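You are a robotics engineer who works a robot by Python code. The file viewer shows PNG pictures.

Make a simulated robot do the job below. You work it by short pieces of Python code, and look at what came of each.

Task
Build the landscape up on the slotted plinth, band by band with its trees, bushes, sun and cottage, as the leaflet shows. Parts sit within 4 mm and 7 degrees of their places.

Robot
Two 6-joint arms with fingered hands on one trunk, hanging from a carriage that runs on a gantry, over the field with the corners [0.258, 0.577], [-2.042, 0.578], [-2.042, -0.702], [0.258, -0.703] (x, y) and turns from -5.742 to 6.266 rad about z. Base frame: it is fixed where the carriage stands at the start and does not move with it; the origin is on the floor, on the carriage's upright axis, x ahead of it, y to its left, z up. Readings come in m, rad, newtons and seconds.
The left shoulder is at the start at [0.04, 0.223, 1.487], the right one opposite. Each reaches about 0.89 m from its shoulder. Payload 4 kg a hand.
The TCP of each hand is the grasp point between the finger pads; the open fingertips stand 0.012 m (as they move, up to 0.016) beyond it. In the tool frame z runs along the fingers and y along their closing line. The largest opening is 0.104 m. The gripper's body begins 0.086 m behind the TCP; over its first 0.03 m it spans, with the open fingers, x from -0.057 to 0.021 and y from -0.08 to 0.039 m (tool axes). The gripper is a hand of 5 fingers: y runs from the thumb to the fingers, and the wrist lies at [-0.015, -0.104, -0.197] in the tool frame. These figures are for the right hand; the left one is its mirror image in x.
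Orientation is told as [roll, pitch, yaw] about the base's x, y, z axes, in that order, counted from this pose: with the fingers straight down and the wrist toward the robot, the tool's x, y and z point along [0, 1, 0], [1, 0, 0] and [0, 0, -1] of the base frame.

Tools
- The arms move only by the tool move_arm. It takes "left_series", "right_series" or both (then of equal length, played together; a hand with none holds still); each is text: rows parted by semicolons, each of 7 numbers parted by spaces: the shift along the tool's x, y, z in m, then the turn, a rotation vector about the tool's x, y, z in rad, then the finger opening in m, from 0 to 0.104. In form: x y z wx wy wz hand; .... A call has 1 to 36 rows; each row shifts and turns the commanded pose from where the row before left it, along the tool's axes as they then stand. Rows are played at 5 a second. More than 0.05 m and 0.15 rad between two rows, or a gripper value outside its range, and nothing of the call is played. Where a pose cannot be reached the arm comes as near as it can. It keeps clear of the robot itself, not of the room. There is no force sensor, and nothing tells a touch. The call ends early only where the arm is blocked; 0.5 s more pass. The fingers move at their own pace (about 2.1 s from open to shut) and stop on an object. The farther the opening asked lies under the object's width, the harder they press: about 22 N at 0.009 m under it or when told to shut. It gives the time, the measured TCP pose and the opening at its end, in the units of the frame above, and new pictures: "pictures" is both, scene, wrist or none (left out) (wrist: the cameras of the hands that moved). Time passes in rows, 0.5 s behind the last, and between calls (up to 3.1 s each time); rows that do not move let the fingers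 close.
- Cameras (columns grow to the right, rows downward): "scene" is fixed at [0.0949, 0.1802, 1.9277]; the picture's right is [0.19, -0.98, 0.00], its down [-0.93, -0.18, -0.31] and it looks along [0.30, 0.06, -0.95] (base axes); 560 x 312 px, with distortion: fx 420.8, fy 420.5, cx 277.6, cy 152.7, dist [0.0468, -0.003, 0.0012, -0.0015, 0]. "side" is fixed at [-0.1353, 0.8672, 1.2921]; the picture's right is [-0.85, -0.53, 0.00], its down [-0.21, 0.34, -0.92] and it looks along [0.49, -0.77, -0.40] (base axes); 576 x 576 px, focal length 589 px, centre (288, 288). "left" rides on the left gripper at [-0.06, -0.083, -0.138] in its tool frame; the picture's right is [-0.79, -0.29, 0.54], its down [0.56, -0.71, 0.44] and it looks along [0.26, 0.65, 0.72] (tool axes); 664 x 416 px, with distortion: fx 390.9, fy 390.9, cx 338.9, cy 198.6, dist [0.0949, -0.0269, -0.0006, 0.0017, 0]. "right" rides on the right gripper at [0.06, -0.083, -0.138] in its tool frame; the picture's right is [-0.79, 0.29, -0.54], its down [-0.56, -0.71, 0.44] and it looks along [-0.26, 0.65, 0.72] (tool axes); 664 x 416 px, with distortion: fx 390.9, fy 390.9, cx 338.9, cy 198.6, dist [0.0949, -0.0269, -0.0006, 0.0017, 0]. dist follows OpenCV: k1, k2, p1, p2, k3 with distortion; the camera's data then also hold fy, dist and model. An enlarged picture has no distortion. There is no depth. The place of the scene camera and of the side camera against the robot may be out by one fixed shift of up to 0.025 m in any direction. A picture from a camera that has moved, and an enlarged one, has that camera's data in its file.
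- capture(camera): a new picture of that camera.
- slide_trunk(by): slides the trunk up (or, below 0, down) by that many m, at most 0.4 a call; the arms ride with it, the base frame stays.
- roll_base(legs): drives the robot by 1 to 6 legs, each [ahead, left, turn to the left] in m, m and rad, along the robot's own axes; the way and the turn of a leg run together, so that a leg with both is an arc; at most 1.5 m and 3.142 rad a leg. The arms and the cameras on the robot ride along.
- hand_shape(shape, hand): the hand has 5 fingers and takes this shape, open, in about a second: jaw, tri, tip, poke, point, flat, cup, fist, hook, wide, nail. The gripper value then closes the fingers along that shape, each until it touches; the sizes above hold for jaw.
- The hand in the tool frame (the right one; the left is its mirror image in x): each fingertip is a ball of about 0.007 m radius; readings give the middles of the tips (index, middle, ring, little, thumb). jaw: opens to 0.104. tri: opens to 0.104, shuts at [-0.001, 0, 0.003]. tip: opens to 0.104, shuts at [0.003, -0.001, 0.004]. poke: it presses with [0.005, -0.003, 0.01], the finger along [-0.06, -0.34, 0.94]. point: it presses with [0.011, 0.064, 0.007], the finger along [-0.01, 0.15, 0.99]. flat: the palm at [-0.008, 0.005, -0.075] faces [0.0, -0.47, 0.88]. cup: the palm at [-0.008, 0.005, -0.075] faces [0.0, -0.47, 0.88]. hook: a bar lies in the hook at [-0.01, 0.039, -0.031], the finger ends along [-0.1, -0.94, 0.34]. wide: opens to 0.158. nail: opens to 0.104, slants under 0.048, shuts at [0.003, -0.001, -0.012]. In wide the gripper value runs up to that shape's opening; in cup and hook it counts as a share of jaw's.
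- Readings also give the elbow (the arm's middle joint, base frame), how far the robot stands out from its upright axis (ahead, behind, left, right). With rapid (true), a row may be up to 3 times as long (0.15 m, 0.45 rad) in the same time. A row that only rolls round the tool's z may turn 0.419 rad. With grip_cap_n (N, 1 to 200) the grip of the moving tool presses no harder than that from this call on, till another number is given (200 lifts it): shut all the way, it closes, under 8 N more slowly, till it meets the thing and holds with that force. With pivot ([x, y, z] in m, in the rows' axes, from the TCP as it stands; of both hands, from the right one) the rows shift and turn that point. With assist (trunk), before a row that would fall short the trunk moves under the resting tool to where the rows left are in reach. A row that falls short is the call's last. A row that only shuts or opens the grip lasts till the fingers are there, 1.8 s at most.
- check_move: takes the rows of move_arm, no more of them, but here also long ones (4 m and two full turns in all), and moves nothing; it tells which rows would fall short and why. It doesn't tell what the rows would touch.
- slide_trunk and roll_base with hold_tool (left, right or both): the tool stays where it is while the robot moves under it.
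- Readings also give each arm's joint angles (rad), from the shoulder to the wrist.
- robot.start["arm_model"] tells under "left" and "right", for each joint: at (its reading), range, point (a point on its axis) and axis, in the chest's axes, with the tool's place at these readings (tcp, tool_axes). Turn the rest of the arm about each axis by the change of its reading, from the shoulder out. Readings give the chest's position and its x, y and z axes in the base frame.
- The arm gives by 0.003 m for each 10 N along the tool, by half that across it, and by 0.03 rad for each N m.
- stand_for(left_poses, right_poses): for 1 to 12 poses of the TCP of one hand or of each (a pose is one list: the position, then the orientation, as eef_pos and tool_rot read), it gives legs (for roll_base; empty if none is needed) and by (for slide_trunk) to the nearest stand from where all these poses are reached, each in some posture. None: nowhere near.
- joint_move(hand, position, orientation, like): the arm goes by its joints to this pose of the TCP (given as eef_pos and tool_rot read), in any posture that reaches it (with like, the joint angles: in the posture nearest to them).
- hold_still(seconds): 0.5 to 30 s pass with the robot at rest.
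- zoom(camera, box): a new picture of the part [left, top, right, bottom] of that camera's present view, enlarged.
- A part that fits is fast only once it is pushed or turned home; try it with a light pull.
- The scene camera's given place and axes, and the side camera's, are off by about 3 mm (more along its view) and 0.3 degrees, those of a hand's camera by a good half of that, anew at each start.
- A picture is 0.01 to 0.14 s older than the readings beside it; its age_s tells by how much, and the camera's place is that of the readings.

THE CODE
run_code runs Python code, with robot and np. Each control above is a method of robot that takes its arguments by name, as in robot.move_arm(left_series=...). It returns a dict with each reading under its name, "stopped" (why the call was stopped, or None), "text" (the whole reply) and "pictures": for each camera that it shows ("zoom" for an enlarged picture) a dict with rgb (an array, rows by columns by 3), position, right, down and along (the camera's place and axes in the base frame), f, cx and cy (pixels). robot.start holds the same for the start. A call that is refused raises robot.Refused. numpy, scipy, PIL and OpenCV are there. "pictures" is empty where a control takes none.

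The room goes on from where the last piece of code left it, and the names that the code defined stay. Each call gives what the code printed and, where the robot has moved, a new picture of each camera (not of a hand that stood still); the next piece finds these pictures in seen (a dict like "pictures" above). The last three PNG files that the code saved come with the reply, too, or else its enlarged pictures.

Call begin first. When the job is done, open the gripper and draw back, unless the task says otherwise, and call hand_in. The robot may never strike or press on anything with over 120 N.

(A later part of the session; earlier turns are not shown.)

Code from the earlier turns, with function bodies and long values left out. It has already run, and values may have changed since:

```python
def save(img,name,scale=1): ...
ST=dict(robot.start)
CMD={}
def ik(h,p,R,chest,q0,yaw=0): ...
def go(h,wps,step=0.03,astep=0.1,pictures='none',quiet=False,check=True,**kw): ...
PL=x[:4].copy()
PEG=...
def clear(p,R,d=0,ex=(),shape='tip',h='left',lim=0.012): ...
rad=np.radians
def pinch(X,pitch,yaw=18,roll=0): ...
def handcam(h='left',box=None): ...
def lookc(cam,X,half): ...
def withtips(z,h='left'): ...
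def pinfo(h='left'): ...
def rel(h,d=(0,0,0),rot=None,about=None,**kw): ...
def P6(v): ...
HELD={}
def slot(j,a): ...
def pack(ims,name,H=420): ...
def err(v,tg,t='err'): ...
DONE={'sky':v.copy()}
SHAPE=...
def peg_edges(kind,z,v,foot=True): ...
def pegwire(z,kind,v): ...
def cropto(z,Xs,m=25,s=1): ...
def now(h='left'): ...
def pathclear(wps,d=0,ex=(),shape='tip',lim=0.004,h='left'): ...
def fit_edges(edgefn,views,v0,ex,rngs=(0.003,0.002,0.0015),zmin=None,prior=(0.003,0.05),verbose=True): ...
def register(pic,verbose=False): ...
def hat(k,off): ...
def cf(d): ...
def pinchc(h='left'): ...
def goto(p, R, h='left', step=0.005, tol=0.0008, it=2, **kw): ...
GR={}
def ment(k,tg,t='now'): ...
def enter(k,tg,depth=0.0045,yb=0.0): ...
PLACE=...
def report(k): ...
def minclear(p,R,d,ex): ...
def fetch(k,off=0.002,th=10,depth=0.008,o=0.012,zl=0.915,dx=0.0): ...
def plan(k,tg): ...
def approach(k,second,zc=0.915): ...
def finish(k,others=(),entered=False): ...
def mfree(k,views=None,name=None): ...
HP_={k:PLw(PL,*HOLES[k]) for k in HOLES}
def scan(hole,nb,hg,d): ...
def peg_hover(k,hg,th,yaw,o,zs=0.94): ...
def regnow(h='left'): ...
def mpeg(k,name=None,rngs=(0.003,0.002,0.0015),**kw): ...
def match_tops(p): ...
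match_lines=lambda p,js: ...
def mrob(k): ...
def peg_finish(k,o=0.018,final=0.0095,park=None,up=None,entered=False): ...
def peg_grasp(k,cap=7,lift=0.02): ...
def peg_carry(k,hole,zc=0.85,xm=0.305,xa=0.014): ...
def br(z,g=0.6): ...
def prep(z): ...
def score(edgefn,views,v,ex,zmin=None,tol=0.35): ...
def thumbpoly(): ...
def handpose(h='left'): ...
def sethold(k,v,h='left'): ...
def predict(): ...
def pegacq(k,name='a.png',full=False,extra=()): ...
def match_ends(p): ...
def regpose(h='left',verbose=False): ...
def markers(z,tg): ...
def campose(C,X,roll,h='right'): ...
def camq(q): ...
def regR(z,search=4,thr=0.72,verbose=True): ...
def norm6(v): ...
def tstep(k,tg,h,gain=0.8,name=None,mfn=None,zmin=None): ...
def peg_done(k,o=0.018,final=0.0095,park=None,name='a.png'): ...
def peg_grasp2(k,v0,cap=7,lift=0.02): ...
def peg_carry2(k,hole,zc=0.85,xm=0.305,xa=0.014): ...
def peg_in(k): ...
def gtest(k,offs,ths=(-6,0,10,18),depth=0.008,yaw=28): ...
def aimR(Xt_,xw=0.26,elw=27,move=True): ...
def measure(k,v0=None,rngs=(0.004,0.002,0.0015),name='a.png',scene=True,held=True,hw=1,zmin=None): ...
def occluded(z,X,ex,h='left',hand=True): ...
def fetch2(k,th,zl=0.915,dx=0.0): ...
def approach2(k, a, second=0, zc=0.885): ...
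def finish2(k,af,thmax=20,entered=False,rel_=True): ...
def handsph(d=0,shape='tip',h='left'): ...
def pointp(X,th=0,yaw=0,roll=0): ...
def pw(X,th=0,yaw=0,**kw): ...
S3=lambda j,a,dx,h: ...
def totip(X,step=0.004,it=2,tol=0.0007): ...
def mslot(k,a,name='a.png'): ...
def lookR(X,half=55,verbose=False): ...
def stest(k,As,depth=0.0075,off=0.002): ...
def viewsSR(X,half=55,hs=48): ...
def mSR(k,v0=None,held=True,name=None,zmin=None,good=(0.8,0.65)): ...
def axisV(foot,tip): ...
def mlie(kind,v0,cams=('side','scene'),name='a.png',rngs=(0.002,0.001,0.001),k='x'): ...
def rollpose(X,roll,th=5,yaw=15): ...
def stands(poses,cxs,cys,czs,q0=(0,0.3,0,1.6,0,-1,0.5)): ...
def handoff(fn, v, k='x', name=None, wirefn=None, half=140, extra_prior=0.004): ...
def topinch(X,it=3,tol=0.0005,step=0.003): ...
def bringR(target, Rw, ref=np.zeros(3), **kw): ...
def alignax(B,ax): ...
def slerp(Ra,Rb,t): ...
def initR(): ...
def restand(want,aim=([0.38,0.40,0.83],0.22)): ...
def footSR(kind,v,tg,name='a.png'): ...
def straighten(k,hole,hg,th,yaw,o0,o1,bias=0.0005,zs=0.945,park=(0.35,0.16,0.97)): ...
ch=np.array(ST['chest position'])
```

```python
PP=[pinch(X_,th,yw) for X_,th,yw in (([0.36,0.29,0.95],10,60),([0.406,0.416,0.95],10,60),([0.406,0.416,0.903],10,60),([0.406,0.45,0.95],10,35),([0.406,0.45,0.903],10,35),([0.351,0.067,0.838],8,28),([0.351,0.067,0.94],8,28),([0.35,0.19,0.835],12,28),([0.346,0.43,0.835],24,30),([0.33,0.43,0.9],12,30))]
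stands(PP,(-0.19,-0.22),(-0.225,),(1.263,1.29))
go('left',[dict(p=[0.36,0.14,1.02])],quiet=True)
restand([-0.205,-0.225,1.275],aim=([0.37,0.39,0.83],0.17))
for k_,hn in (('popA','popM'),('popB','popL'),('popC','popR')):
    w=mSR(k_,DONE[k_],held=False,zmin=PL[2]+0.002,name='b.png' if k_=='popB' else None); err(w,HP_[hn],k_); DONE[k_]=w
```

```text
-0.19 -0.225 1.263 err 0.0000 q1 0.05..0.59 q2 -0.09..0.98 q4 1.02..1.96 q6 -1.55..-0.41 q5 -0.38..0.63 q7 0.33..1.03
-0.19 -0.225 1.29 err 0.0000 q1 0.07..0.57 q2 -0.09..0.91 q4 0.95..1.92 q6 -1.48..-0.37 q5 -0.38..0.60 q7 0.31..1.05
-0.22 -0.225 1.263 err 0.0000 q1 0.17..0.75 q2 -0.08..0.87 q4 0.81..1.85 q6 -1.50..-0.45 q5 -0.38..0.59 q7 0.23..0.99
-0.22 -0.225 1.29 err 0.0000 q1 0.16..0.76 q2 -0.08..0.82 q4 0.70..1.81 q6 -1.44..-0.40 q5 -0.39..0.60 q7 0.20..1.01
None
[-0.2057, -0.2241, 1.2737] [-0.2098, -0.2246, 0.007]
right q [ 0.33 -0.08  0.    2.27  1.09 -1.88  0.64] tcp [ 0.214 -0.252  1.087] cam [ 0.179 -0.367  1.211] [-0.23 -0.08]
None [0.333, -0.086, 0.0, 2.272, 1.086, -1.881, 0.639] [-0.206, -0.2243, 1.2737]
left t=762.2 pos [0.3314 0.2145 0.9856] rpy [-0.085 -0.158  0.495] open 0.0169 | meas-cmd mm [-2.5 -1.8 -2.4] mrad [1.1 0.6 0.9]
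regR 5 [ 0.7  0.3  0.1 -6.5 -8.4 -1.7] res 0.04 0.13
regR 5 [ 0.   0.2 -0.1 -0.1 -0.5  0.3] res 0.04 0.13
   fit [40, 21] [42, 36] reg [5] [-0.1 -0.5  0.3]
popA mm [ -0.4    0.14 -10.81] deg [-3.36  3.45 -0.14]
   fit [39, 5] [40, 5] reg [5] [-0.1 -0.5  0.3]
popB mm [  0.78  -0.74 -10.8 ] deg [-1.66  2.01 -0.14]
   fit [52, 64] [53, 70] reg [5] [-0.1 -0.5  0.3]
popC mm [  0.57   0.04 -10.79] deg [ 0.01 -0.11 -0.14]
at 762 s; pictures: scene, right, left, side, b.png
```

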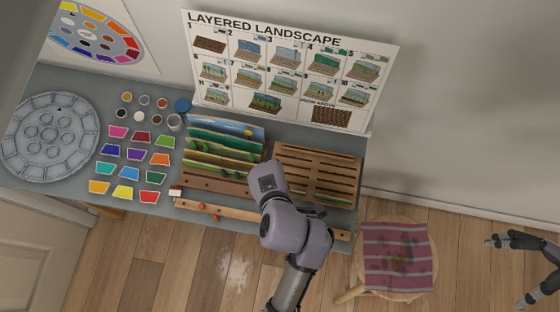

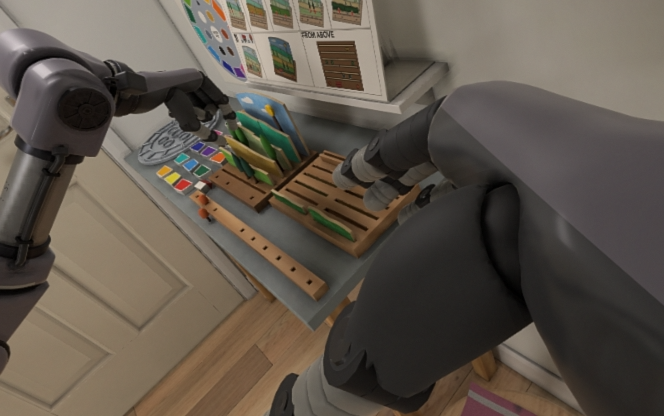

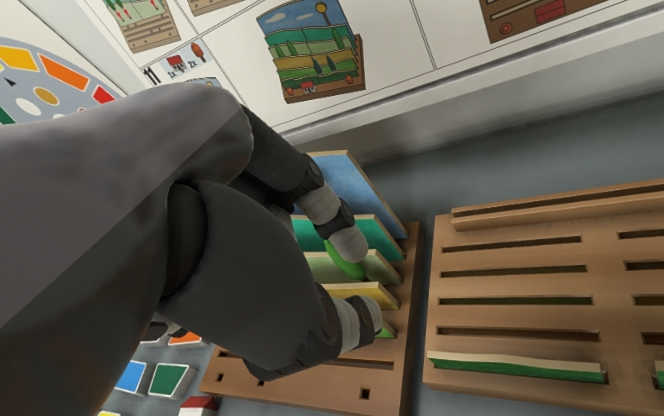

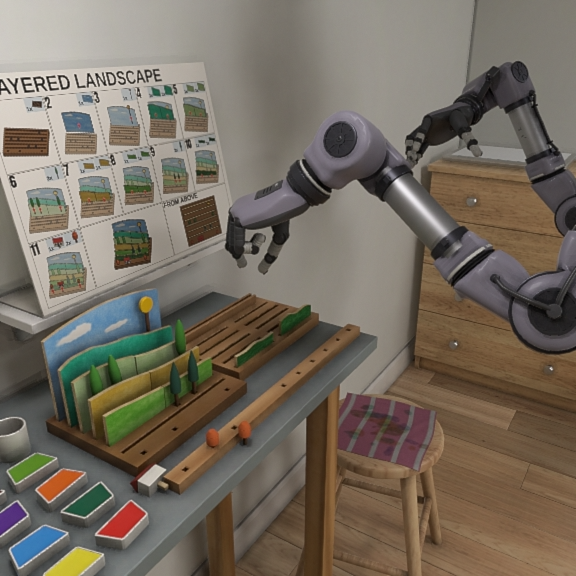

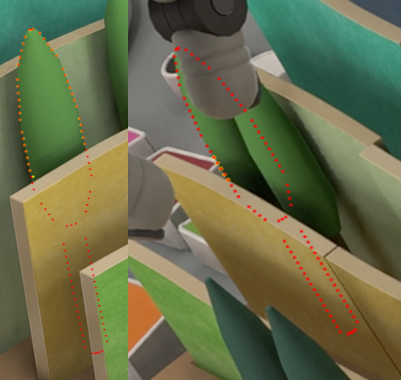

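```python
go('left',[dict(p=[0.30,0.10,0.97])],quiet=True)
def mtree(k,hole,name=None,v0=None):
    tg=HP_[hole]; kind=PEG[k][3]; Hh=SHAPE[kind][-1][0]/1000; mid=tg+[0,0,Hh*0.55]
    V=[prep(lookc('side',mid,48)),prep(lookR(mid)),prep(lookc('scene',mid,47))]; fn=lambda z,v:peg_edges(kind,z,v); best=None
    for rx,ry in ((0,0),(-2.5,2.5),(2.5,2.5),(-2.5,-2.5),(2.5,-2.5),(0,3),(-3,0)):
        w=fit_edges(fn,V,np.r_[tg+[0.0002,0,-0.0108],rad(rx),rad(ry),0],[k],(0.002,0.0012,0.001),prior=(np.array([0.0003,0.0003,0.002]),0.08),zmin=PL[2]+0.002,verbose=False); g,t=score(fn,V,w,[k],PL[2]+0.002)
        if best is None or sum(g)>sum(best[1]): best=(w,g,t)
        if sum(g)>0.85*sum(t): break
    w=norm6(best[0]) if kind!='sun' else best[0]; DONE[k]=w; err(w,tg,'%s %s/%s'%(k,best[1],best[2])); p,R=P6(w)
    if name: pack([cropto(pegwire(br(z_,0.7),kind,w),[p,p+R@[0,0,Hh]],40,2) for z_ in V],name,380)
    return w
def mband(k,name=None):
    tg=slot(*PLACE[k]); mid=tg+[0,0,hat(k,0)/2]
    V=[lookc('side',mid,48 if k!='sky' else 100),lookc('scene',mid,47 if k!='sky' else 56),lookR(mid,55 if k!='sky' else 75)]
    return mfree(k,views=V,name=name)
HOLE=dict(popA='popM',popB='popL',popC='popR',firA='fir2',firB='fir1',sun='sun')
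for k_ in HOLE: mtree(k_,HOLE[k_],name='b.png' if k_=='popB' else None)
for k_ in ('sky','R1','L1','L2','R2','R3','L4','L3','R4'): mband(k_,name='a.png' if k_=='R1' else None)
```

```text
popA [40, 0, 46]/[42, 0, 61] mm [  0.08  -0.16 -10.93] deg [-3.44  3.3  -0.14]
popB [39, 0, 42]/[40, 0, 58] mm [  0.18  -0.15 -10.98] deg [-1.2   2.51 -0.14]
popC [53, 63, 37]/[53, 70, 41] mm [  0.16   0.05 -11.03] deg [-0.03  0.11 -0.14]
firA [56, 0, 51]/[63, 21, 51] mm [  0.3   -0.26 -10.95] deg [-0.03 -0.1  -0.14]
firB [57, 0, 48]/[63, 0, 51] mm [  0.37  -0.04 -10.88] deg [-0.13 -0.19 -0.14]
sun [33, 41, 38]/[45, 49, 49] mm [  0.15   0.09 -10.49] deg [ 0.04 -0.23 -1.61]
sky free (inl 0.95 [27, 35, 30]) mm [  0.03   0.47 -11.08] deg [-0.04  0.86  0.02]
R1 free (inl 0.92 [19, 31, 15]) mm [ -0.05   0.51 -10.72] deg [-0.05  1.42 -0.04]
L1 free (inl 0.99 [9, 29, 31]) mm [ -0.02   0.98 -10.88] deg [ 0.02  2.26 -0.05]
L2 free (inl 0.82 [24, 25, 1]) mm [ -0.08   0.59 -10.17] deg [-0.01  2.33 -0.01]
R2 free (inl 0.86 [9, 28, 13]) mm [  0.01   0.9  -11.76] deg [-0.01 -0.04 -0.06]
R3 free (inl 1.00 [26, 37, 0]) mm [ -0.06   0.62 -10.68] deg [-0.03 -0.37 -0.  ]
L4 free (inl 0.90 [20, 36, 11]) mm [ -0.04  -0.27 -10.87] deg [ 0.03 -0.51 -0.02]
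L3 free (inl 0.95 [29, 28, 0]) mm [  0.05   0.73 -10.75] deg [ 0.   -0.19 -0.07]
R4 free (inl 0.93 [27, 21, 13]) mm [ -0.08   0.3  -11.11] deg [-0.03 -0.44 -0.09]
at 764 s; pictures: scene, left, side, b.png, a.png
```

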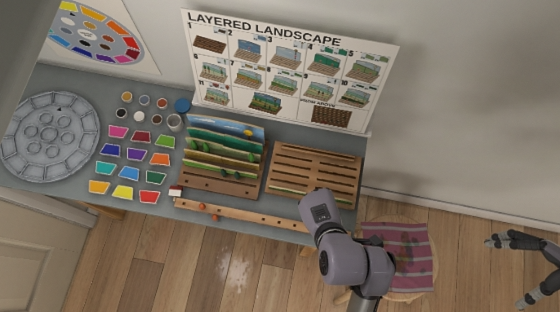

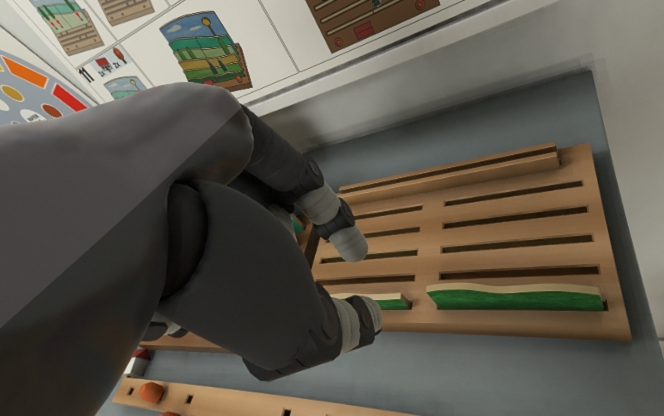

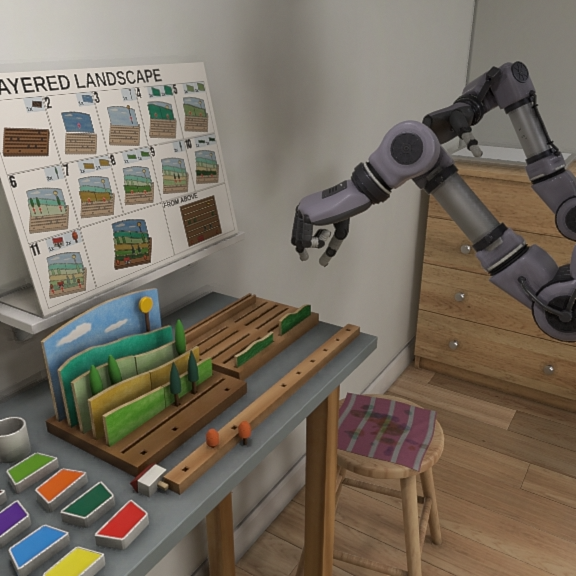

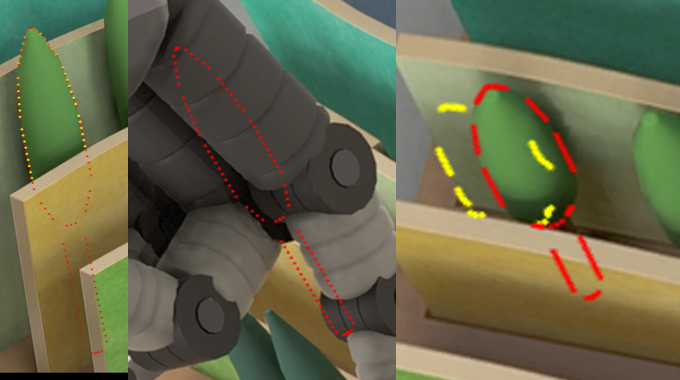

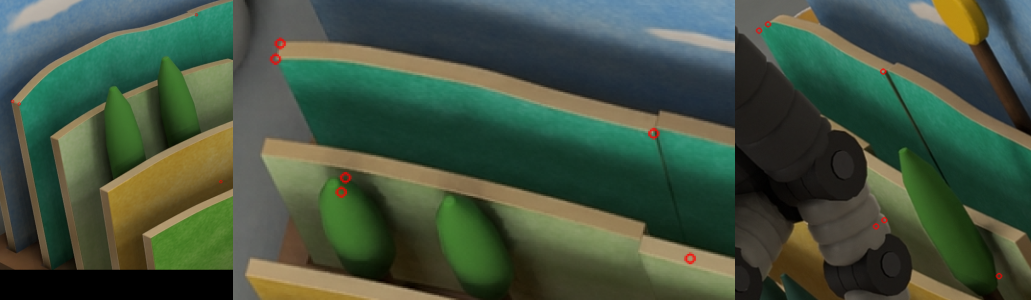

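```python
def straighten(k,hole,hg,th,yaw,o0,o1,bias=0.0005,zs=0.945,park=(0.27,0.22,0.99)):
    tg=HP_[hole]; kind=PEG[k][3]; a,B=P6(DONE[k]); ln=B[:2,2]/np.linalg.norm(B[:2,2])
    X=np.r_[tg[:2]-ln*bias,0.812+hg]; p,R=pinch(X,th,yaw); top_=SHAPE[kind][-1][0]/1000-hg; c=CMD['left']['p']; sh=np.r_[B[:2,2]*hg*0.6,0]
    wps=[dict(p=[min(p[0],0.37),(p[1]+c[1])/2,zs],R=R,o=o0),dict(p=[p[0],p[1],zs]),dict(p=p+sh+[0,0,top_+0.015],step=0.02)]
    w=pathclear(wps+[dict(p=p+sh),dict(p=p)],(o0*1000-4.4)/2,ex=[k],lim=0.008)
    assert min([a_ for a_,_ in w.values()]+[9])>1
    go('left',wps,quiet=True); goto(p+sh+[0,0,top_+0.009],R); a_,B_,n=regnow(); e=np.clip(a_-now()[0],-0.002,0.002)*(n>=4); X=X-e
    topinch(X+sh,it=1); topinch(X,tol=0.0007,step=0.0015)
    go('left',[dict(o=o1,n=3)],quiet=True,check=False,grip_cap_n=3); pinfo(); print('want',np.round(X*1000,1))
    go('left',[dict(o=o0,n=3)],quiet=True,check=False); c=CMD['left']['p'].copy()
    go('left',[dict(p=c+[0,0,top_+0.012],step=0.005),dict(p=[c[0]-0.01,c[1],zs],step=0.015),dict(p=[0.35,0.26,zs+0.02]),dict(p=park,R=pinch([0,0,0],10,28)[1])],quiet=True)
    return mtree(k,hole,name='a.png')
w=straighten('popA','popM',0.095,8,62,0.020,0.0085,bias=0.0006)
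```

```text
path clearance {'L2': (3.6, 'index')}
at err mm [-0.3 -0.3  1. ]
reg 0 1 20 2 [-2.2  0.4 -0.9 -0.3 -0.   0.6] med mm 0.09 [ 0.39 -0.05]
pinch err [ 0.4  1.1 -0.8]
pinch err [-0.3 -0.4  2.1]
pinch centre [406.3331 414.8475 910.4688] line [13.3848 11.5479  1.0925] len 17.7 yaw 40.8 elev 3.5
want [407.6 415.1 907.9]
popA [43, 44, 49]/[43, 57, 59] mm [ -0.03   0.1  -10.63] deg [ 3.17  3.5  -0.14]
at 780 s; pictures: scene, left, side, a.png
```

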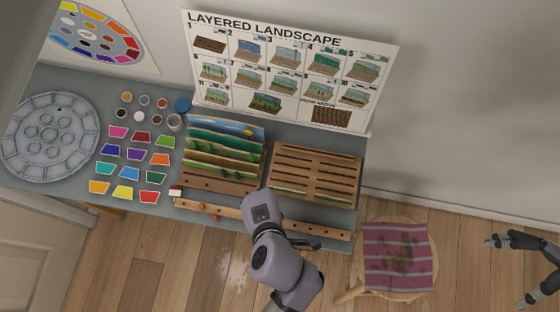

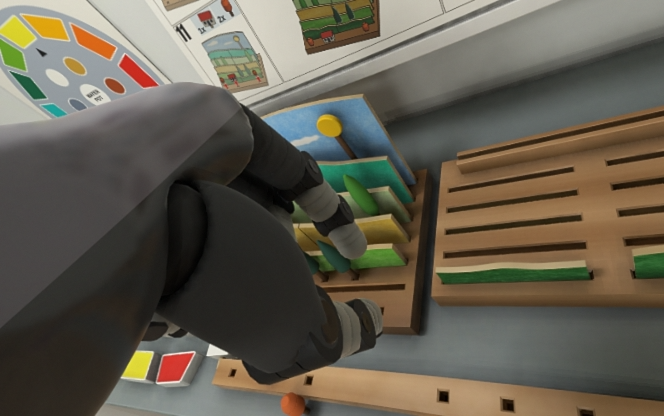

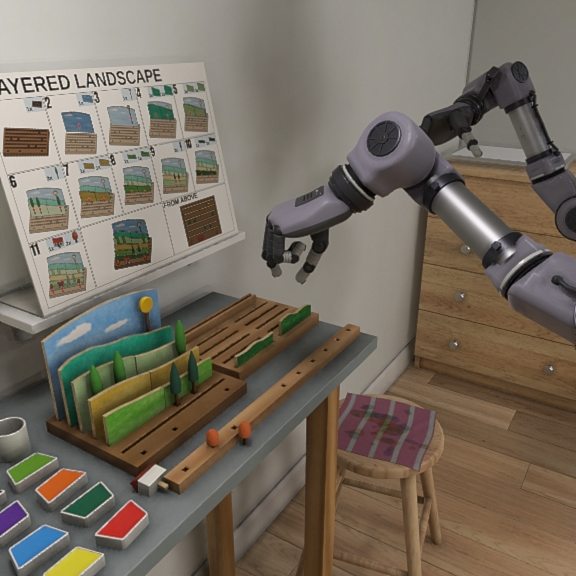

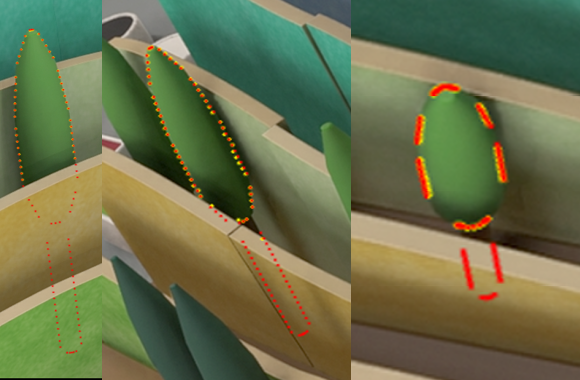

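```python
ch=np.array(ST['chest position'])
for k_ in ('popA','popB'):
  a,B=P6(DONE[k_]); X=a+B[:,2]*0.088; print(k_,X)
  for th,yw in ((10,103),(20,103),(25,95)):
    p,R=pinch(X,th,yw); q,e,m,sv=ik('left',p,R,ch,[0.5,0.5,0,1.0,-0.1,-1.4,1.7]); print(th,yw,np.round(q,2),'%.4f'%e,cf(clear(p,R,8,ex=[k_],lim=0.008)))
save(np.zeros((8,8,3)),'c.png')
```

```text
popA [0.4113 0.4112 0.8999]
10 103 [ 1.03  0.41  0.    0.34 -0.41 -1.22  1.62] 0.0000 {'L2': (0.2, 'index'), 'popB': (2.3, 'index')}
20 103 [ 0.79  0.45  0.    0.76 -0.25 -1.26  1.67] 0.0000 {'L2': (0.1, 'index'), 'popB': (2.0, 'index')}
25 95 [ 0.64  0.49  0.    0.95 -0.18 -1.18  1.62] 0.0000 {'L2': (-1.5, 'index'), 'popB': (2.4, 'index')}
popB [0.4099 0.4517 0.8997]
10 103 [ 1.15  0.46  0.    0.1  -0.45 -1.03  1.63] 0.0107 {'L2': (-0.1, 'thumb'), 'popA': (2.7, 'thumb')}
20 103 [ 0.91  0.49  0.    0.51 -0.26 -1.11  1.64] 0.0000 {'L2': (0.0, 'thumb'), 'popA': (2.0, 'thumb')}
25 95 [ 0.72  0.53  0.    0.78 -0.15 -1.07  1.58] 0.0000 {'L2': (-0.0, 'index'), 'popA': (1.5, 'thumb')}
at 780 s; pictures: c.png
```

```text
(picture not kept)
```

```python
go('left',[dict(p=[0.25,0.22,0.96])],quiet=True)
restand([-0.11,-0.255,1.34],aim=([0.37,0.40,0.84],0.24))
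def hoverT(k,hole,hg=0.089,th=12,yaw=105,o=0.018,zs=0.945,dx=-0.001):
    a,B=P6(DONE[k]); X=a+B[:,2]*hg+[dx,0,0]; p,R=pinch(X,th,yaw); c=CMD['left']['p']; GR.update(k=k,hole=hole,hg=hg,X=X)
    wps=[dict(p=[0.36,0.30,zs+0.01],R=R,o=o),dict(p=[p[0],p[1],zs]),dict(p=p+[0,0,0.028],step=0.02)]
    w=pathclear(wps+[dict(p=p)],(o*1000-4.4)/2,ex=[k],lim=0.008); assert min([a_ for a_,_ in w.values()]+[9])>0.5
    go('left',wps,quiet=True); topinch(X+[0,0,0.021],it=2,tol=0.001)
    a_,B_,n=regnow(); e=np.clip(a_-now()[0],-0.003,0.003)*(n>=4); topinch(X-e,it=1); a_,B_,n=regnow(); e=np.clip(a_-now()[0],-0.003,0.003)*(n>=4)
    print('real pinch - want',np.round((pinchc()+e-X)*1000,1),ST['left_joint angles'])
    pack([withtips(lookc('side',X,48)),withtips(lookR(X)),withtips(lookc('left',X,110))],'a.png',340)
w=mtree('popA','popM'); hoverT('popA','popM')
```

```text
None
[-0.1107, -0.254, 1.3406] [-0.1129, -0.2555, -0.006]
right q [ 0.18 -0.08  0.    2.3   1.13 -1.88  0.58] tcp [ 0.268 -0.28   1.109] cam [ 0.249 -0.398  1.233] [-0.23 -0.08]
None [0.18, -0.087, 0.0, 2.3, 1.131, -1.881, 0.574] [-0.1103, -0.254, 1.3407]
left t=784.2 pos [0.3449 0.183  1.0225] rpy [-0.08  -0.152  0.494] open 0.0204 | meas-cmd mm [-1.2 -2.2 -0.9] mrad [ 0.8 -0.3  1.1]
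regR 5 [ 0.6  0.3  0.2 -3.9 -6.1 -2.1] res 0.02 0.05
regR 5 [ 0.   0.1  0.  -0.1 -0.2  0.1] res 0.01 0.03
popA [41, 53, 45]/[43, 68, 59] mm [  0.01   0.08 -10.44] deg [ 3.14  3.45 -0.14]
path clearance {'L2': (1.8, 'index'), 'popB': (4.0, 'index')}
pinch err [-0.  -0.4 -0.6]
reg 0 2 24 3 [-2.7  0.3 -0.4 -0.7 -1.1 -0.4] med mm 0.06 [ 0.47  0.02 -0.06]
pinch err [-0.2 -0.3  0.2]
reg 0 0 20 3 [-3.   0.2 -1.   0.9  1.   0.6] med mm 0.05 [ 0.21 -0.08 -0.05]
real pinch - want [-0.6 -0.5 -0.4] [0.541, 0.538, 0.0, 0.915, -0.143, -1.346, 1.667]
at 793 s; pictures: scene, right, left, side, a.png
```

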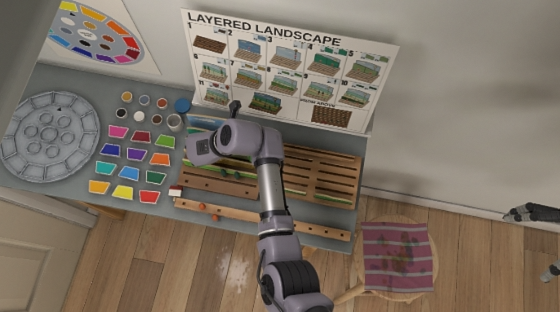

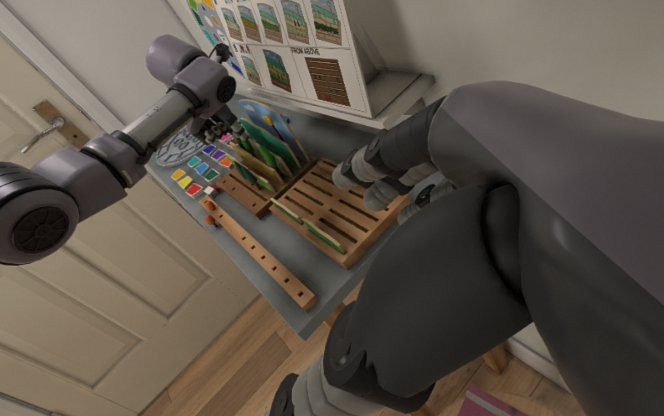

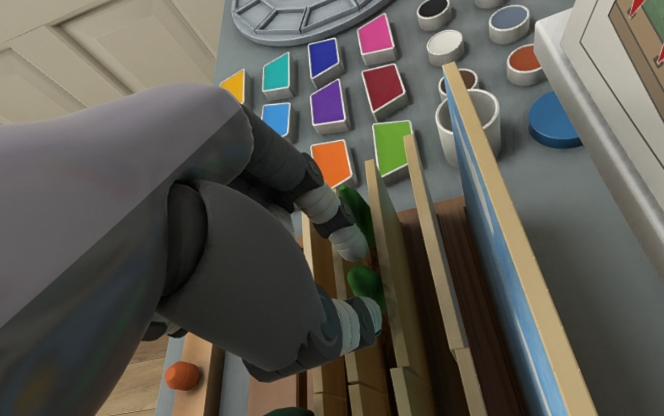

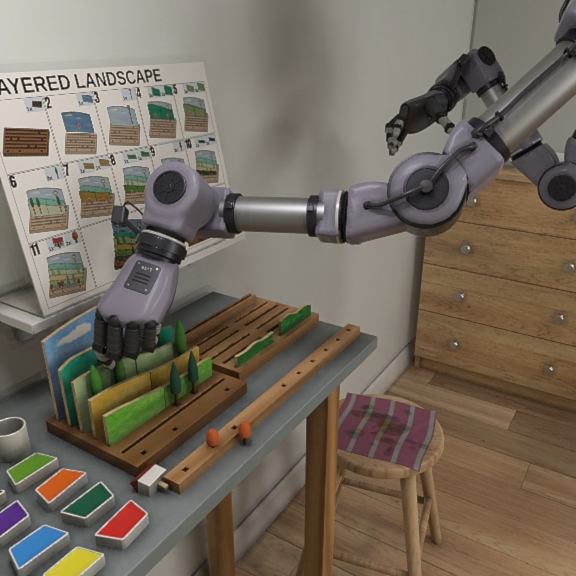

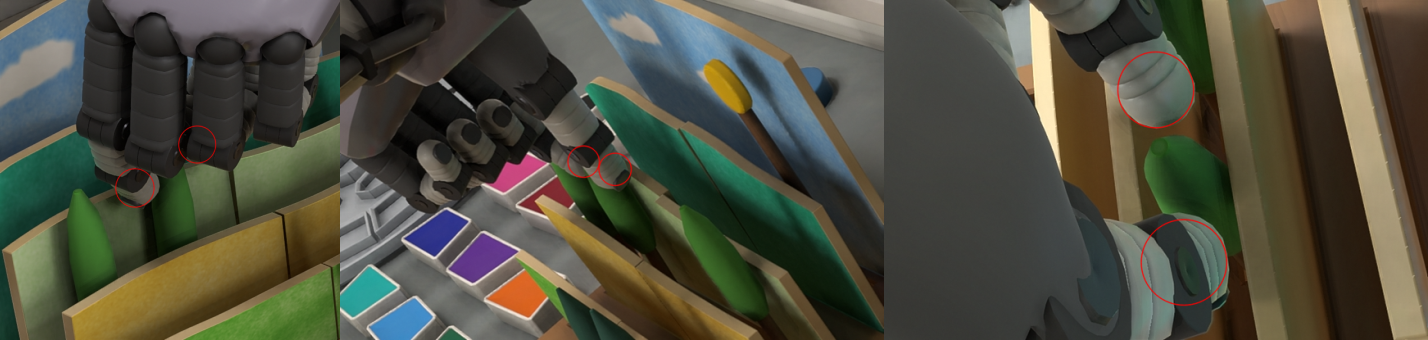

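```python
def mlean(k,hole,v0,name='a.png',hand=True):
    tg=HP_[hole]; kind=PEG[k][3]; Hh=SHAPE[kind][-1][0]/1000; mid=tg+[0,0,Hh*0.6]
    V=[prep(lookc('side',mid,48)),prep(lookR(mid))]
    if hand: V.append(prep(register(handcam('left',[290,215,560,385]))))
    fn=lambda z,v:peg_edges(kind,z,v); best=None
    for rx,ry in ((0,0),(-1.2,1.2),(1.2,1.2),(-1.2,-1.2),(1.2,-1.2)):
        w=fit_edges(fn,V,np.r_[tg+[0.0002,0,-0.0108],v0[0]+rad(rx),v0[1]+rad(ry),0],[k],(0.0015,0.001,0.001),prior=(np.array([0.0002,0.0002,0.001]),0.08),zmin=PL[2]+0.002,verbose=False); g,t=score(fn,V,w,[k],PL[2]+0.002)
        if best is None or sum(g)>sum(best[1]): best=(w,g,t)
    w=norm6(best[0]); err(w,tg,'%s %s/%s'%(k,best[1],best[2])); p,R=P6(w); fit_edges(fn,V,w,[k],(0.001,),zmin=PL[2]+0.002,verbose=False)
    if name: pack([cropto(pegwire(br(z_,0.7),kind,w),[p+R@[0,0,Hh*0.4],p+R@[0,0,Hh]],40,2) for z_ in V],name,340)
    return w
def gripT(k,dx=0.0018):
    go('left',rel('left',(dx,0,0),n=2),quiet=True,check=False); HELD['k']=k
    go('left',[dict(o=0.0,n=3)],grip_cap_n=4,quiet=True); pinfo()
    a_,B_,n=regnow(); real=pinchc()+(a_-now()[0])*(n>=4); d=np.r_[(HP_[GR['hole']]+[0.0002,0,0]-real)[:2],0]; print('move',d*1000)
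    go('left',[rel('left',d+[0,0,0.0005],step=0.0015),dict(n=1)],quiet=True,check=False)
    a_,B_,n=regnow(); print('real pinch - hole',np.round((pinchc()+(a_-now()[0])-HP_[GR['hole']])*1000,1))
    return mlean(k,GR['hole'],(0,0))
w=gripT('popA')
```

```text
pinch centre [414.2196 410.7387 901.17  ] line [ 0.9272 22.1381 -1.4154] len 22.2 yaw 87.6 elev -3.7
reg 0 0 18 3 [-2.9  0.5 -1.2  1.   0.4  1. ] med mm 0.04 [ 0.15 -0.08 -0.04]
move [-5.1165  4.7738  0.    ]
reg 0 0 22 3 [-3.  -0.6 -1.1  0.6  1.2 -0.3] med mm 0.04 [ 0.29 -0.1  -0.03]
real pinch - hole [-0.2 -0.1 77.7]
popA [9, 31, 36]/[19, 38, 38] mm [  0.13   0.1  -10.84] deg [ 0.47 -0.69 -0.14]
at 796 s; pictures: scene, left, side, a.png
```

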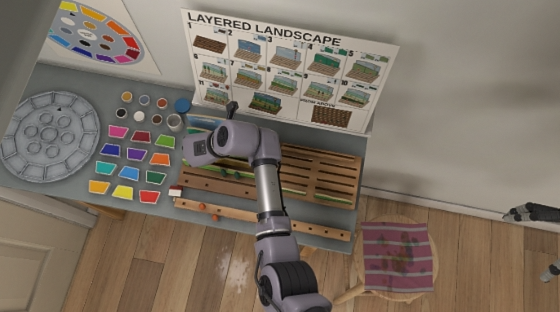

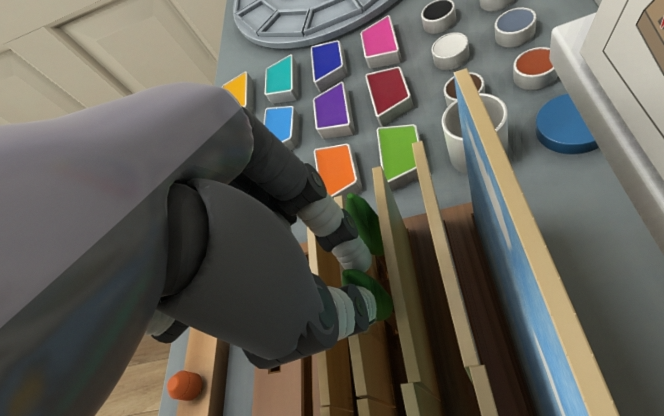

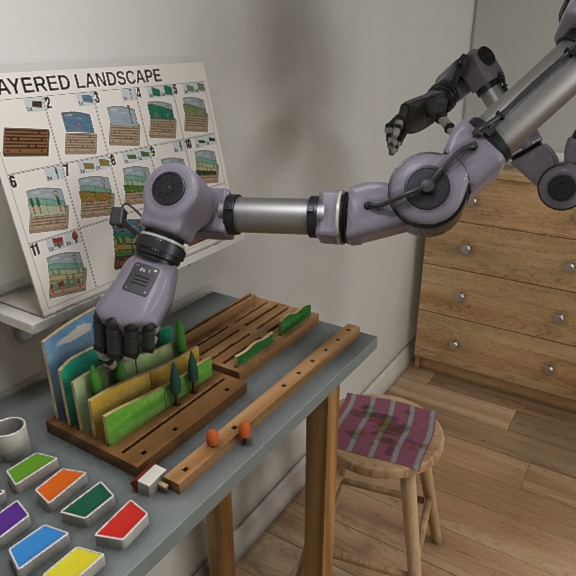

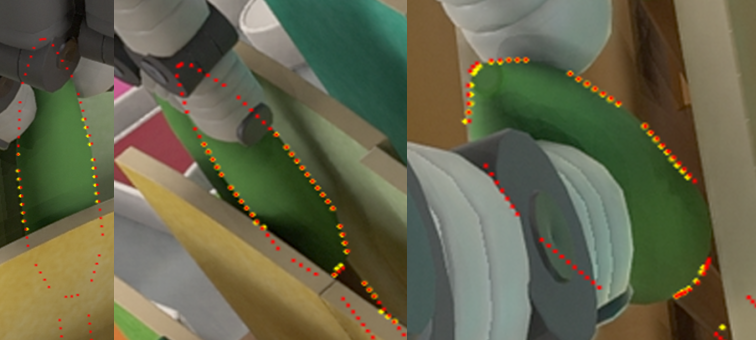

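```python
def letT(k,o=0.017,park=None):
    go('left',[dict(o=o,n=3)],quiet=True,check=False); HELD['k']=None; c=CMD['left']['p'].copy()
    wps=[dict(p=c+[0,0,0.024],step=0.004),dict(p=[c[0]-0.01,c[1],0.945],step=0.015),dict(p=[0.36,0.30,0.96])]
    if park is not None: wps.append(dict(p=park,R=pinch([0,0,0],10,28)[1]))
    go('left',wps,quiet=True); return mtree(k,GR['hole'],name='b.png')
w=letT('popA'); w2=mtree('popB','popL')
if max(abs(np.degrees(w[3:5])))<1: hoverT('popB','popL',dx=0.0,th=15)
```

```text
popA [38, 53, 29]/[41, 61, 40] mm [  0.15  -0.06 -10.43] deg [-0.12 -0.1  -0.14]
popB [39, 21, 44]/[40, 30, 58] mm [  0.12  -0.21 -10.88] deg [-1.45  2.64 -0.14]
path clearance {'L2': (0.0, 'thumb'), 'popA': (4.4, 'thumb')}
Traceback (most recent call last):
  File "code207", line 7, in <module>
    if max(abs(np.degrees(w[3:5])))<1: hoverT('popB','popL',dx=0.0,th=15)
                                       ~~~~~~^^^^^^^^^^^^^^^^^^^^^^^^^^^^
  File "code205", line 6, in hoverT
    w=pathclear(wps+[dict(p=p)],(o*1000-4.4)/2,ex=[k],lim=0.008); assert min([a_ for a_,_ in w.values()]+[9])>0.5
                                                                         ^^^^^^^^^^^^^^^^^^^^^^^^^^^^^^^^^^^^^^^^
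AssertionError
at 801 s; pictures: scene, left, side, b.png
```

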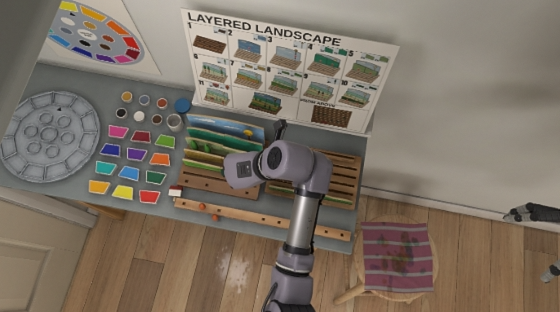

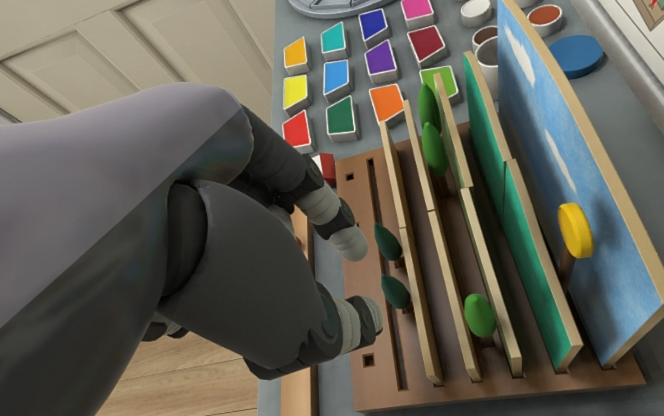

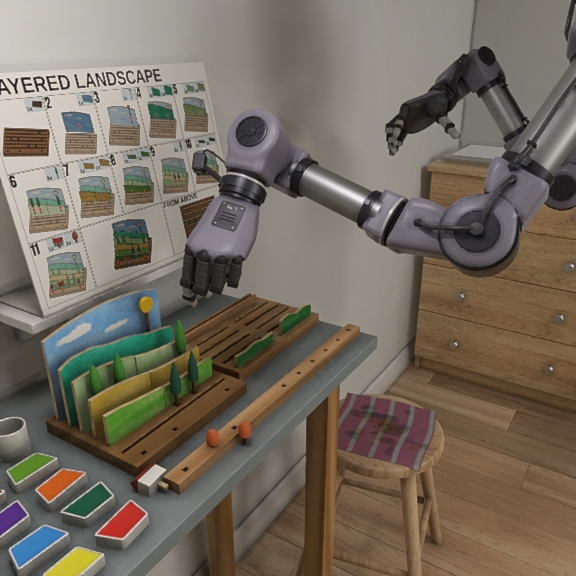

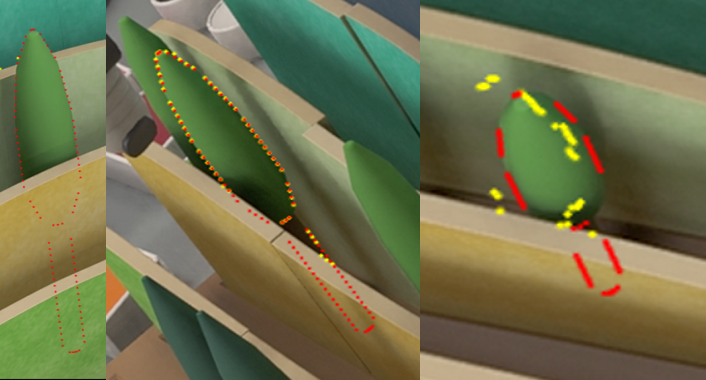

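```python
hoverT('popB','popL',hg=0.090,dx=-0.001,th=15,yaw=100)
w=gripT('popB',dx=0.0012)
```

```text
path clearance {'L2': (2.4, 'thumb'), 'popA': (4.0, 'thumb')}
pinch err [ 0.4 -0.5 -0.7]
reg 0 0 11 4 [-3.  -1.4 -1.2  0.5  1.  -0.8] med mm 0.03 [ 0.13 -0.06 -0.05  0.03]
pinch err [-1.  -1.8  0.1]
reg 0 0 13 3 [-2.8 -0.4 -0.2  1.   1.5 -2. ] med mm 0.05 [ 0.19 -0.01 -0.12]
real pinch - want [-0.8 -0.7  1. ] [0.531, 0.611, 0.0, 0.855, -0.063, -1.178, 1.588]
pinch centre [412.1578 451.0568 901.8601] line [ 3.8249 21.7961  0.0457] len 22.1 yaw 80.0 elev 0.1
reg 0 0 11 3 [-3.  -0.2 -0.8  0.8  1.3 -1.1] med mm 0.04 [ 0.26 -0.07 -0.06]
move [-3.0467 -0.8727  0.    ]
reg 0 0 13 3 [-2.9  0.3 -1.   1.1  1.2 -1.3] med mm 0.03 [ 0.3  -0.01 -0.15]
real pinch - hole [ 1.4  0.5 79.1]
popB [17, 10, 28]/[17, 11, 32] mm [  0.18   0.08 -11.2 ] deg [-0.09  0.82 -0.14]
at 810 s; pictures: scene, left, side, a.png
```

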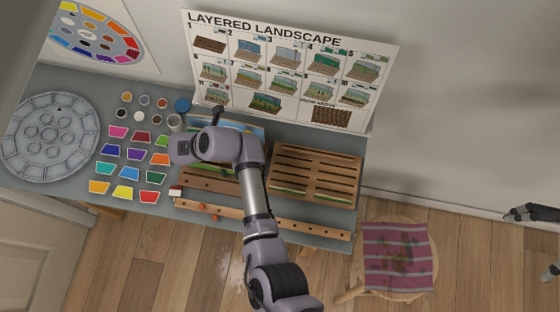

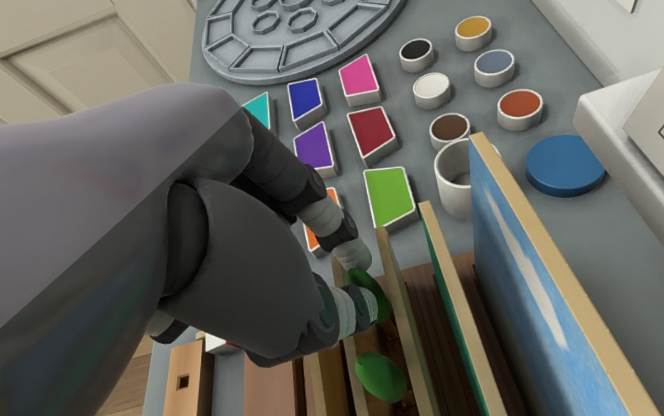

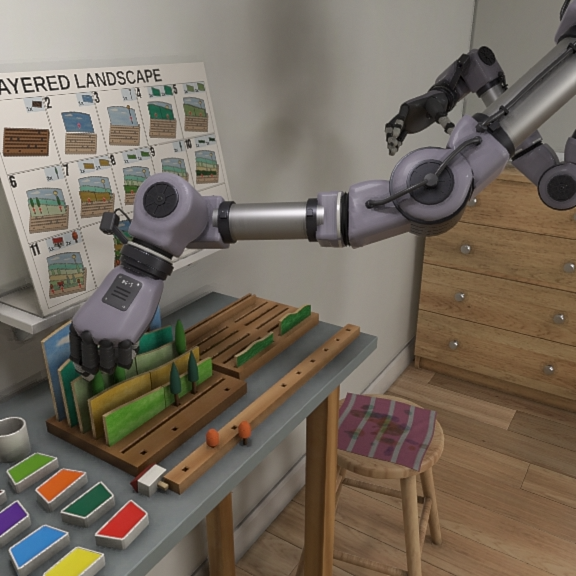

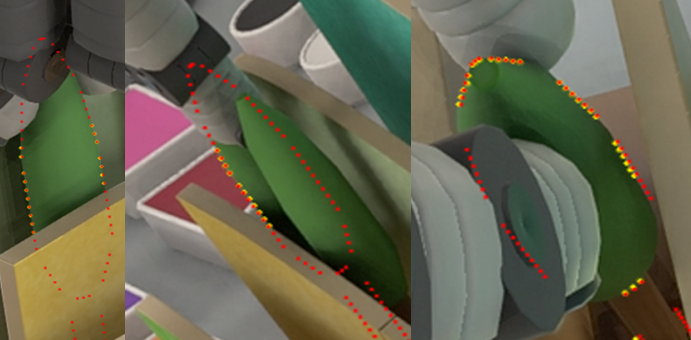

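```python
go('left',rel('left',(-0.0009,0,0),n=2),quiet=True,check=False)
w=letT('popB',park=[0.36,0.2,0.98]); w=mtree('popA','popM')
```

```text
popB [40, 6, 34]/[41, 16, 58] mm [  0.17  -0.27 -10.73] deg [ 1.82  3.18 -0.14]
popA [41, 18, 38]/[41, 30, 40] mm [  0.21   0.   -10.91] deg [-0.05 -0.08 -0.14]
at 818 s; pictures: scene, left, side, b.png
```

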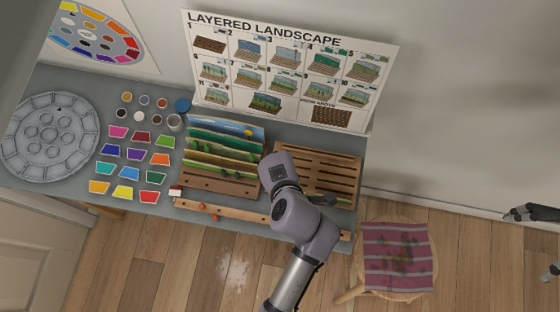

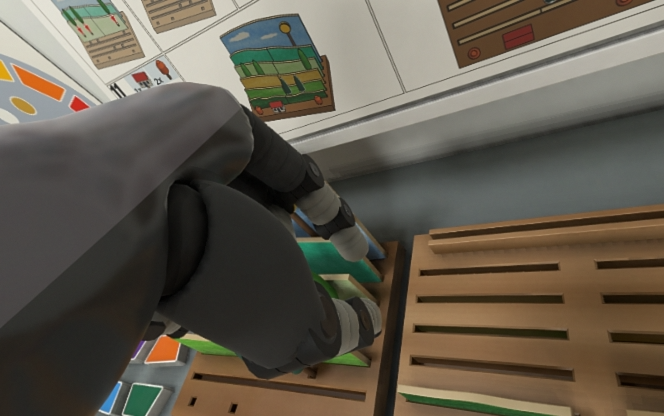

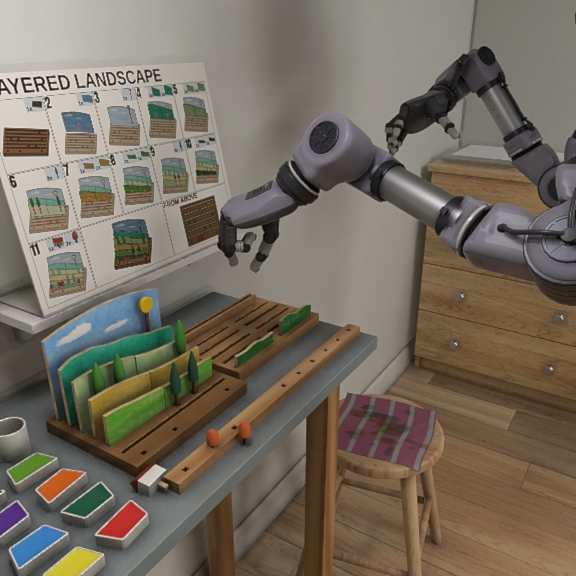

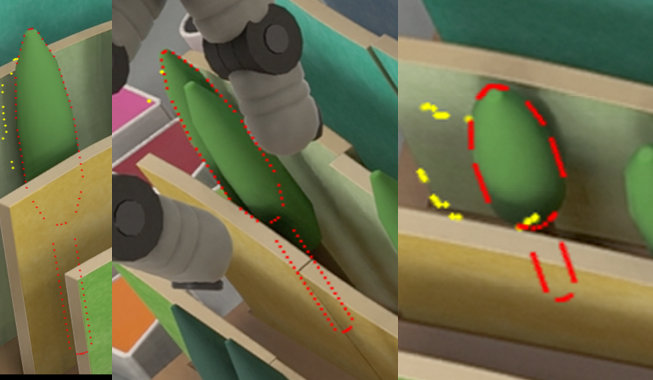

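```python
hoverT('popB','popL',hg=0.090,dx=-0.0015,th=15,yaw=100)
w=gripT('popB',dx=0.0015)
for i in range(3):
    e=np.array([rad(-0.8)-w[4],w[3]-0,0])*0.09
    if max(abs(e))<0.0006: break
    go('left',rel('left',e*0.9,n=2),quiet=True,check=False); w=mlean('popB','popL',(0,rad(-0.8)),name=None)
go('left',[dict(o=0.010,n=3)],quiet=True,check=False); pinfo(); w=mlean('popB','popL',w[3:5],name=None)
go('left',[dict(o=0.017,n=3)],quiet=True,check=False); pinfo(); w=mlean('popB','popL',(0,0))
```

```text
path clearance {'popA': (-0.5, 'thumb'), 'L2': (1.8, 'index')}
Traceback (most recent call last):
  File "code210", line 1, in <module>
    hoverT('popB','popL',hg=0.090,dx=-0.0015,th=15,yaw=100)
    ~~~~~~^^^^^^^^^^^^^^^^^^^^^^^^^^^^^^^^^^^^^^^^^^^^^^^^^
  File "code205", line 6, in hoverT
    w=pathclear(wps+[dict(p=p)],(o*1000-4.4)/2,ex=[k],lim=0.008); assert min([a_ for a_,_ in w.values()]+[9])>0.5
                                                                         ^^^^^^^^^^^^^^^^^^^^^^^^^^^^^^^^^^^^^^^^
AssertionError
at 818 s; pictures: none, as the robot has not moved
```

```python
a,B=P6(DONE['popB']); X=a+B[:,2]*0.090+[-0.0015,0,0]
for th,yw in ((15,100),(25,100),(30,100),(15,92),(25,92),(30,95),(5,95)):
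    p,R=pinch(X,th,yw); print(th,yw,[cf(clear(p+[0,0,dz],R,5.8,ex=['popB'],lim=0.006)) for dz in (0,0.004,0.008,0.012)])
save(np.zeros((8,8,3)),'c.png')
```

```text
15 100 [{'L2': (1.7, 'index'), 'popA': (0.3, 'thumb')}, {'L2': (4.3, 'index'), 'popA': (2.1, 'thumb')}, {'popA': (4.1, 'thumb')}, {'popA': (5.7, 'thumb')}]
25 100 [{'L2': (1.7, 'index'), 'popA': (0.0, 'thumb')}, {'L2': (4.4, 'index'), 'popA': (1.8, 'thumb')}, {'popA': (3.7, 'thumb')}, {'popA': (5.4, 'thumb')}]
30 100 [{'L2': (1.8, 'index'), 'popA': (0.1, 'thumb')}, {'L2': (4.4, 'index'), 'popA': (1.8, 'thumb')}, {'popA': (3.5, 'thumb')}, {'popA': (5.3, 'thumb')}]
15 92 [{'L2': (0.4, 'index'), 'popA': (0.0, 'thumb')}, {'L2': (3.5, 'index'), 'popA': (1.9, 'thumb')}, {'popA': (3.7, 'thumb')}, {'popA': (5.3, 'thumb')}]
25 92 [{'L2': (0.8, 'index'), 'popA': (0.4, 'thumb')}, {'L2': (4.0, 'index'), 'popA': (1.8, 'thumb')}, {'popA': (3.4, 'thumb')}, {'popA': (5.1, 'thumb')}]
30 95 [{'L2': (1.2, 'index'), 'popA': (0.2, 'thumb')}, {'L2': (4.2, 'index'), 'popA': (1.7, 'thumb')}, {'popA': (3.3, 'thumb')}, {'popA': (5.0, 'thumb')}]
5 95 [{'L2': (0.6, 'index'), 'popA': (0.4, 'thumb')}, {'L2': (3.5, 'index'), 'popA': (2.1, 'thumb')}, {'popA': (4.1, 'thumb')}, {'popA': (5.7, 'thumb')}]
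at 818 s; pictures: c.png
```

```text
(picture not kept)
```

```python
def hoverT(k,hole,hg=0.089,th=12,yaw=105,o=0.018,zs=0.945,dx=-0.001,dy=0.0):
    a,B=P6(DONE[k]); X=a+B[:,2]*hg+[dx,dy,0]; p,R=pinch(X,th,yaw); c=CMD['left']['p']; GR.update(k=k,hole=hole,hg=hg,X=X)
    wps=[dict(p=[0.36,0.30,zs+0.01],R=R,o=o),dict(p=[p[0],p[1],zs]),dict(p=p+[0,0,0.028],step=0.02)]
    w=pathclear(wps+[dict(p=p)],(o*1000-4.4)/2,ex=[k],lim=0.008); assert min([a_ for a_,_ in w.values()]+[9])>0.5
    go('left',wps,quiet=True); topinch(X+[0,0,0.021],it=2,tol=0.001)
    a_,B_,n=regnow(); e=np.clip(a_-now()[0],-0.003,0.003)*(n>=4); topinch(X-e+[0,0,0.008],it=2,tol=0.0008); topinch(X-e,it=1); a_,B_,n=regnow(); e=np.clip(a_-now()[0],-0.003,0.003)*(n>=4)
    print('real pinch - want',np.round((pinchc()+e-X)*1000,1),ST['left_joint angles'])
hoverT('popB','popL',hg=0.0905,dx=-0.0012,dy=0.0016,th=15,yaw=100,o=0.016)
w=gripT('popB',dx=0.0012)
for i in range(3):
    e=np.array([rad(-0.8)-w[4],w[3]-0,0])*0.09
    if max(abs(e))<0.0006: break
    go('left',rel('left',e*0.9,n=2),quiet=True,check=False); w=mlean('popB','popL',(0,rad(-0.8)),name=None)
go('left',[dict(o=0.010,n=3)],quiet=True,check=False); pinfo(); w=mlean('popB','popL',w[3:5],name=None)
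go('left',[dict(o=0.016,n=3)],quiet=True,check=False); pinfo(); w=mlean('popB','popL',(0,0))
```

```text
path clearance {'popA': (1.9, 'thumb'), 'L2': (1.8, 'index')}
pinch err [ 0.4 -0.1  0.9]
reg 0 0 14 3 [-2.8 -0.9 -0.9  0.8  1.7 -1.8] med mm 0.04 [ 0.17 -0.01 -0.11]
pinch err [-0.9 -0.2  0.3]
pinch err [-0.4  0.8 -1.8]
reg 0 0 12 3 [-2.3 -0.3  0.1  0.6  1.2 -2. ] med mm 0.04 [ 0.11 -0.04 -0.04]
real pinch - want [ 0.1  1.4 -0.8] [0.532, 0.606, 0.0, 0.85, -0.072, -1.171, 1.592]
pinch centre [413.9846 449.865  901.6421] line [ 4.388  12.1043 -0.2657] len 12.9 yaw 70.1 elev -1.2
reg 0 0 13 3 [-2.7  0.3 -1.   0.8  0.7 -0.9] med mm 0.03 [ 0.1  -0.01 -0.1 ]
move [-5.1571 -0.1429  0.    ]
reg 0 0 15 3 [-2.2  0.4 -0.6  1.   1.1 -0.5] med mm 0.07 [ 0.25 -0.07 -0.07]
real pinch - hole [ 0.4 -1.2 80.2]
popB [11, 0, 12]/[16, 9, 37] mm [  0.16  -0.03 -11.33] deg [ 0.61 -0.87 -0.14]
popB [12, 0, 11]/[16, 10, 43] mm [  0.2    0.01 -11.78] deg [ 0.2  -0.92 -0.14]
pinch centre [407.5936 451.0964 903.7256] line [ 1.9757 25.2532 -1.3981] len 25.4 yaw 85.5 elev -3.2
popB [15, 2, 4]/[16, 15, 45] mm [  0.15  -0.02 -11.52] deg [-1.96 -3.   -0.14]
pinch centre [408.1957 450.7831 903.3264] line [ 2.8968 31.1483 -0.2056] len 31.3 yaw 84.7 elev -0.4
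popB [12, 2, 3]/[16, 10, 35] mm [  0.19   0.01 -10.76] deg [ 0.13  1.15 -0.14]
at 834 s; pictures: scene, left, side, a.png
```

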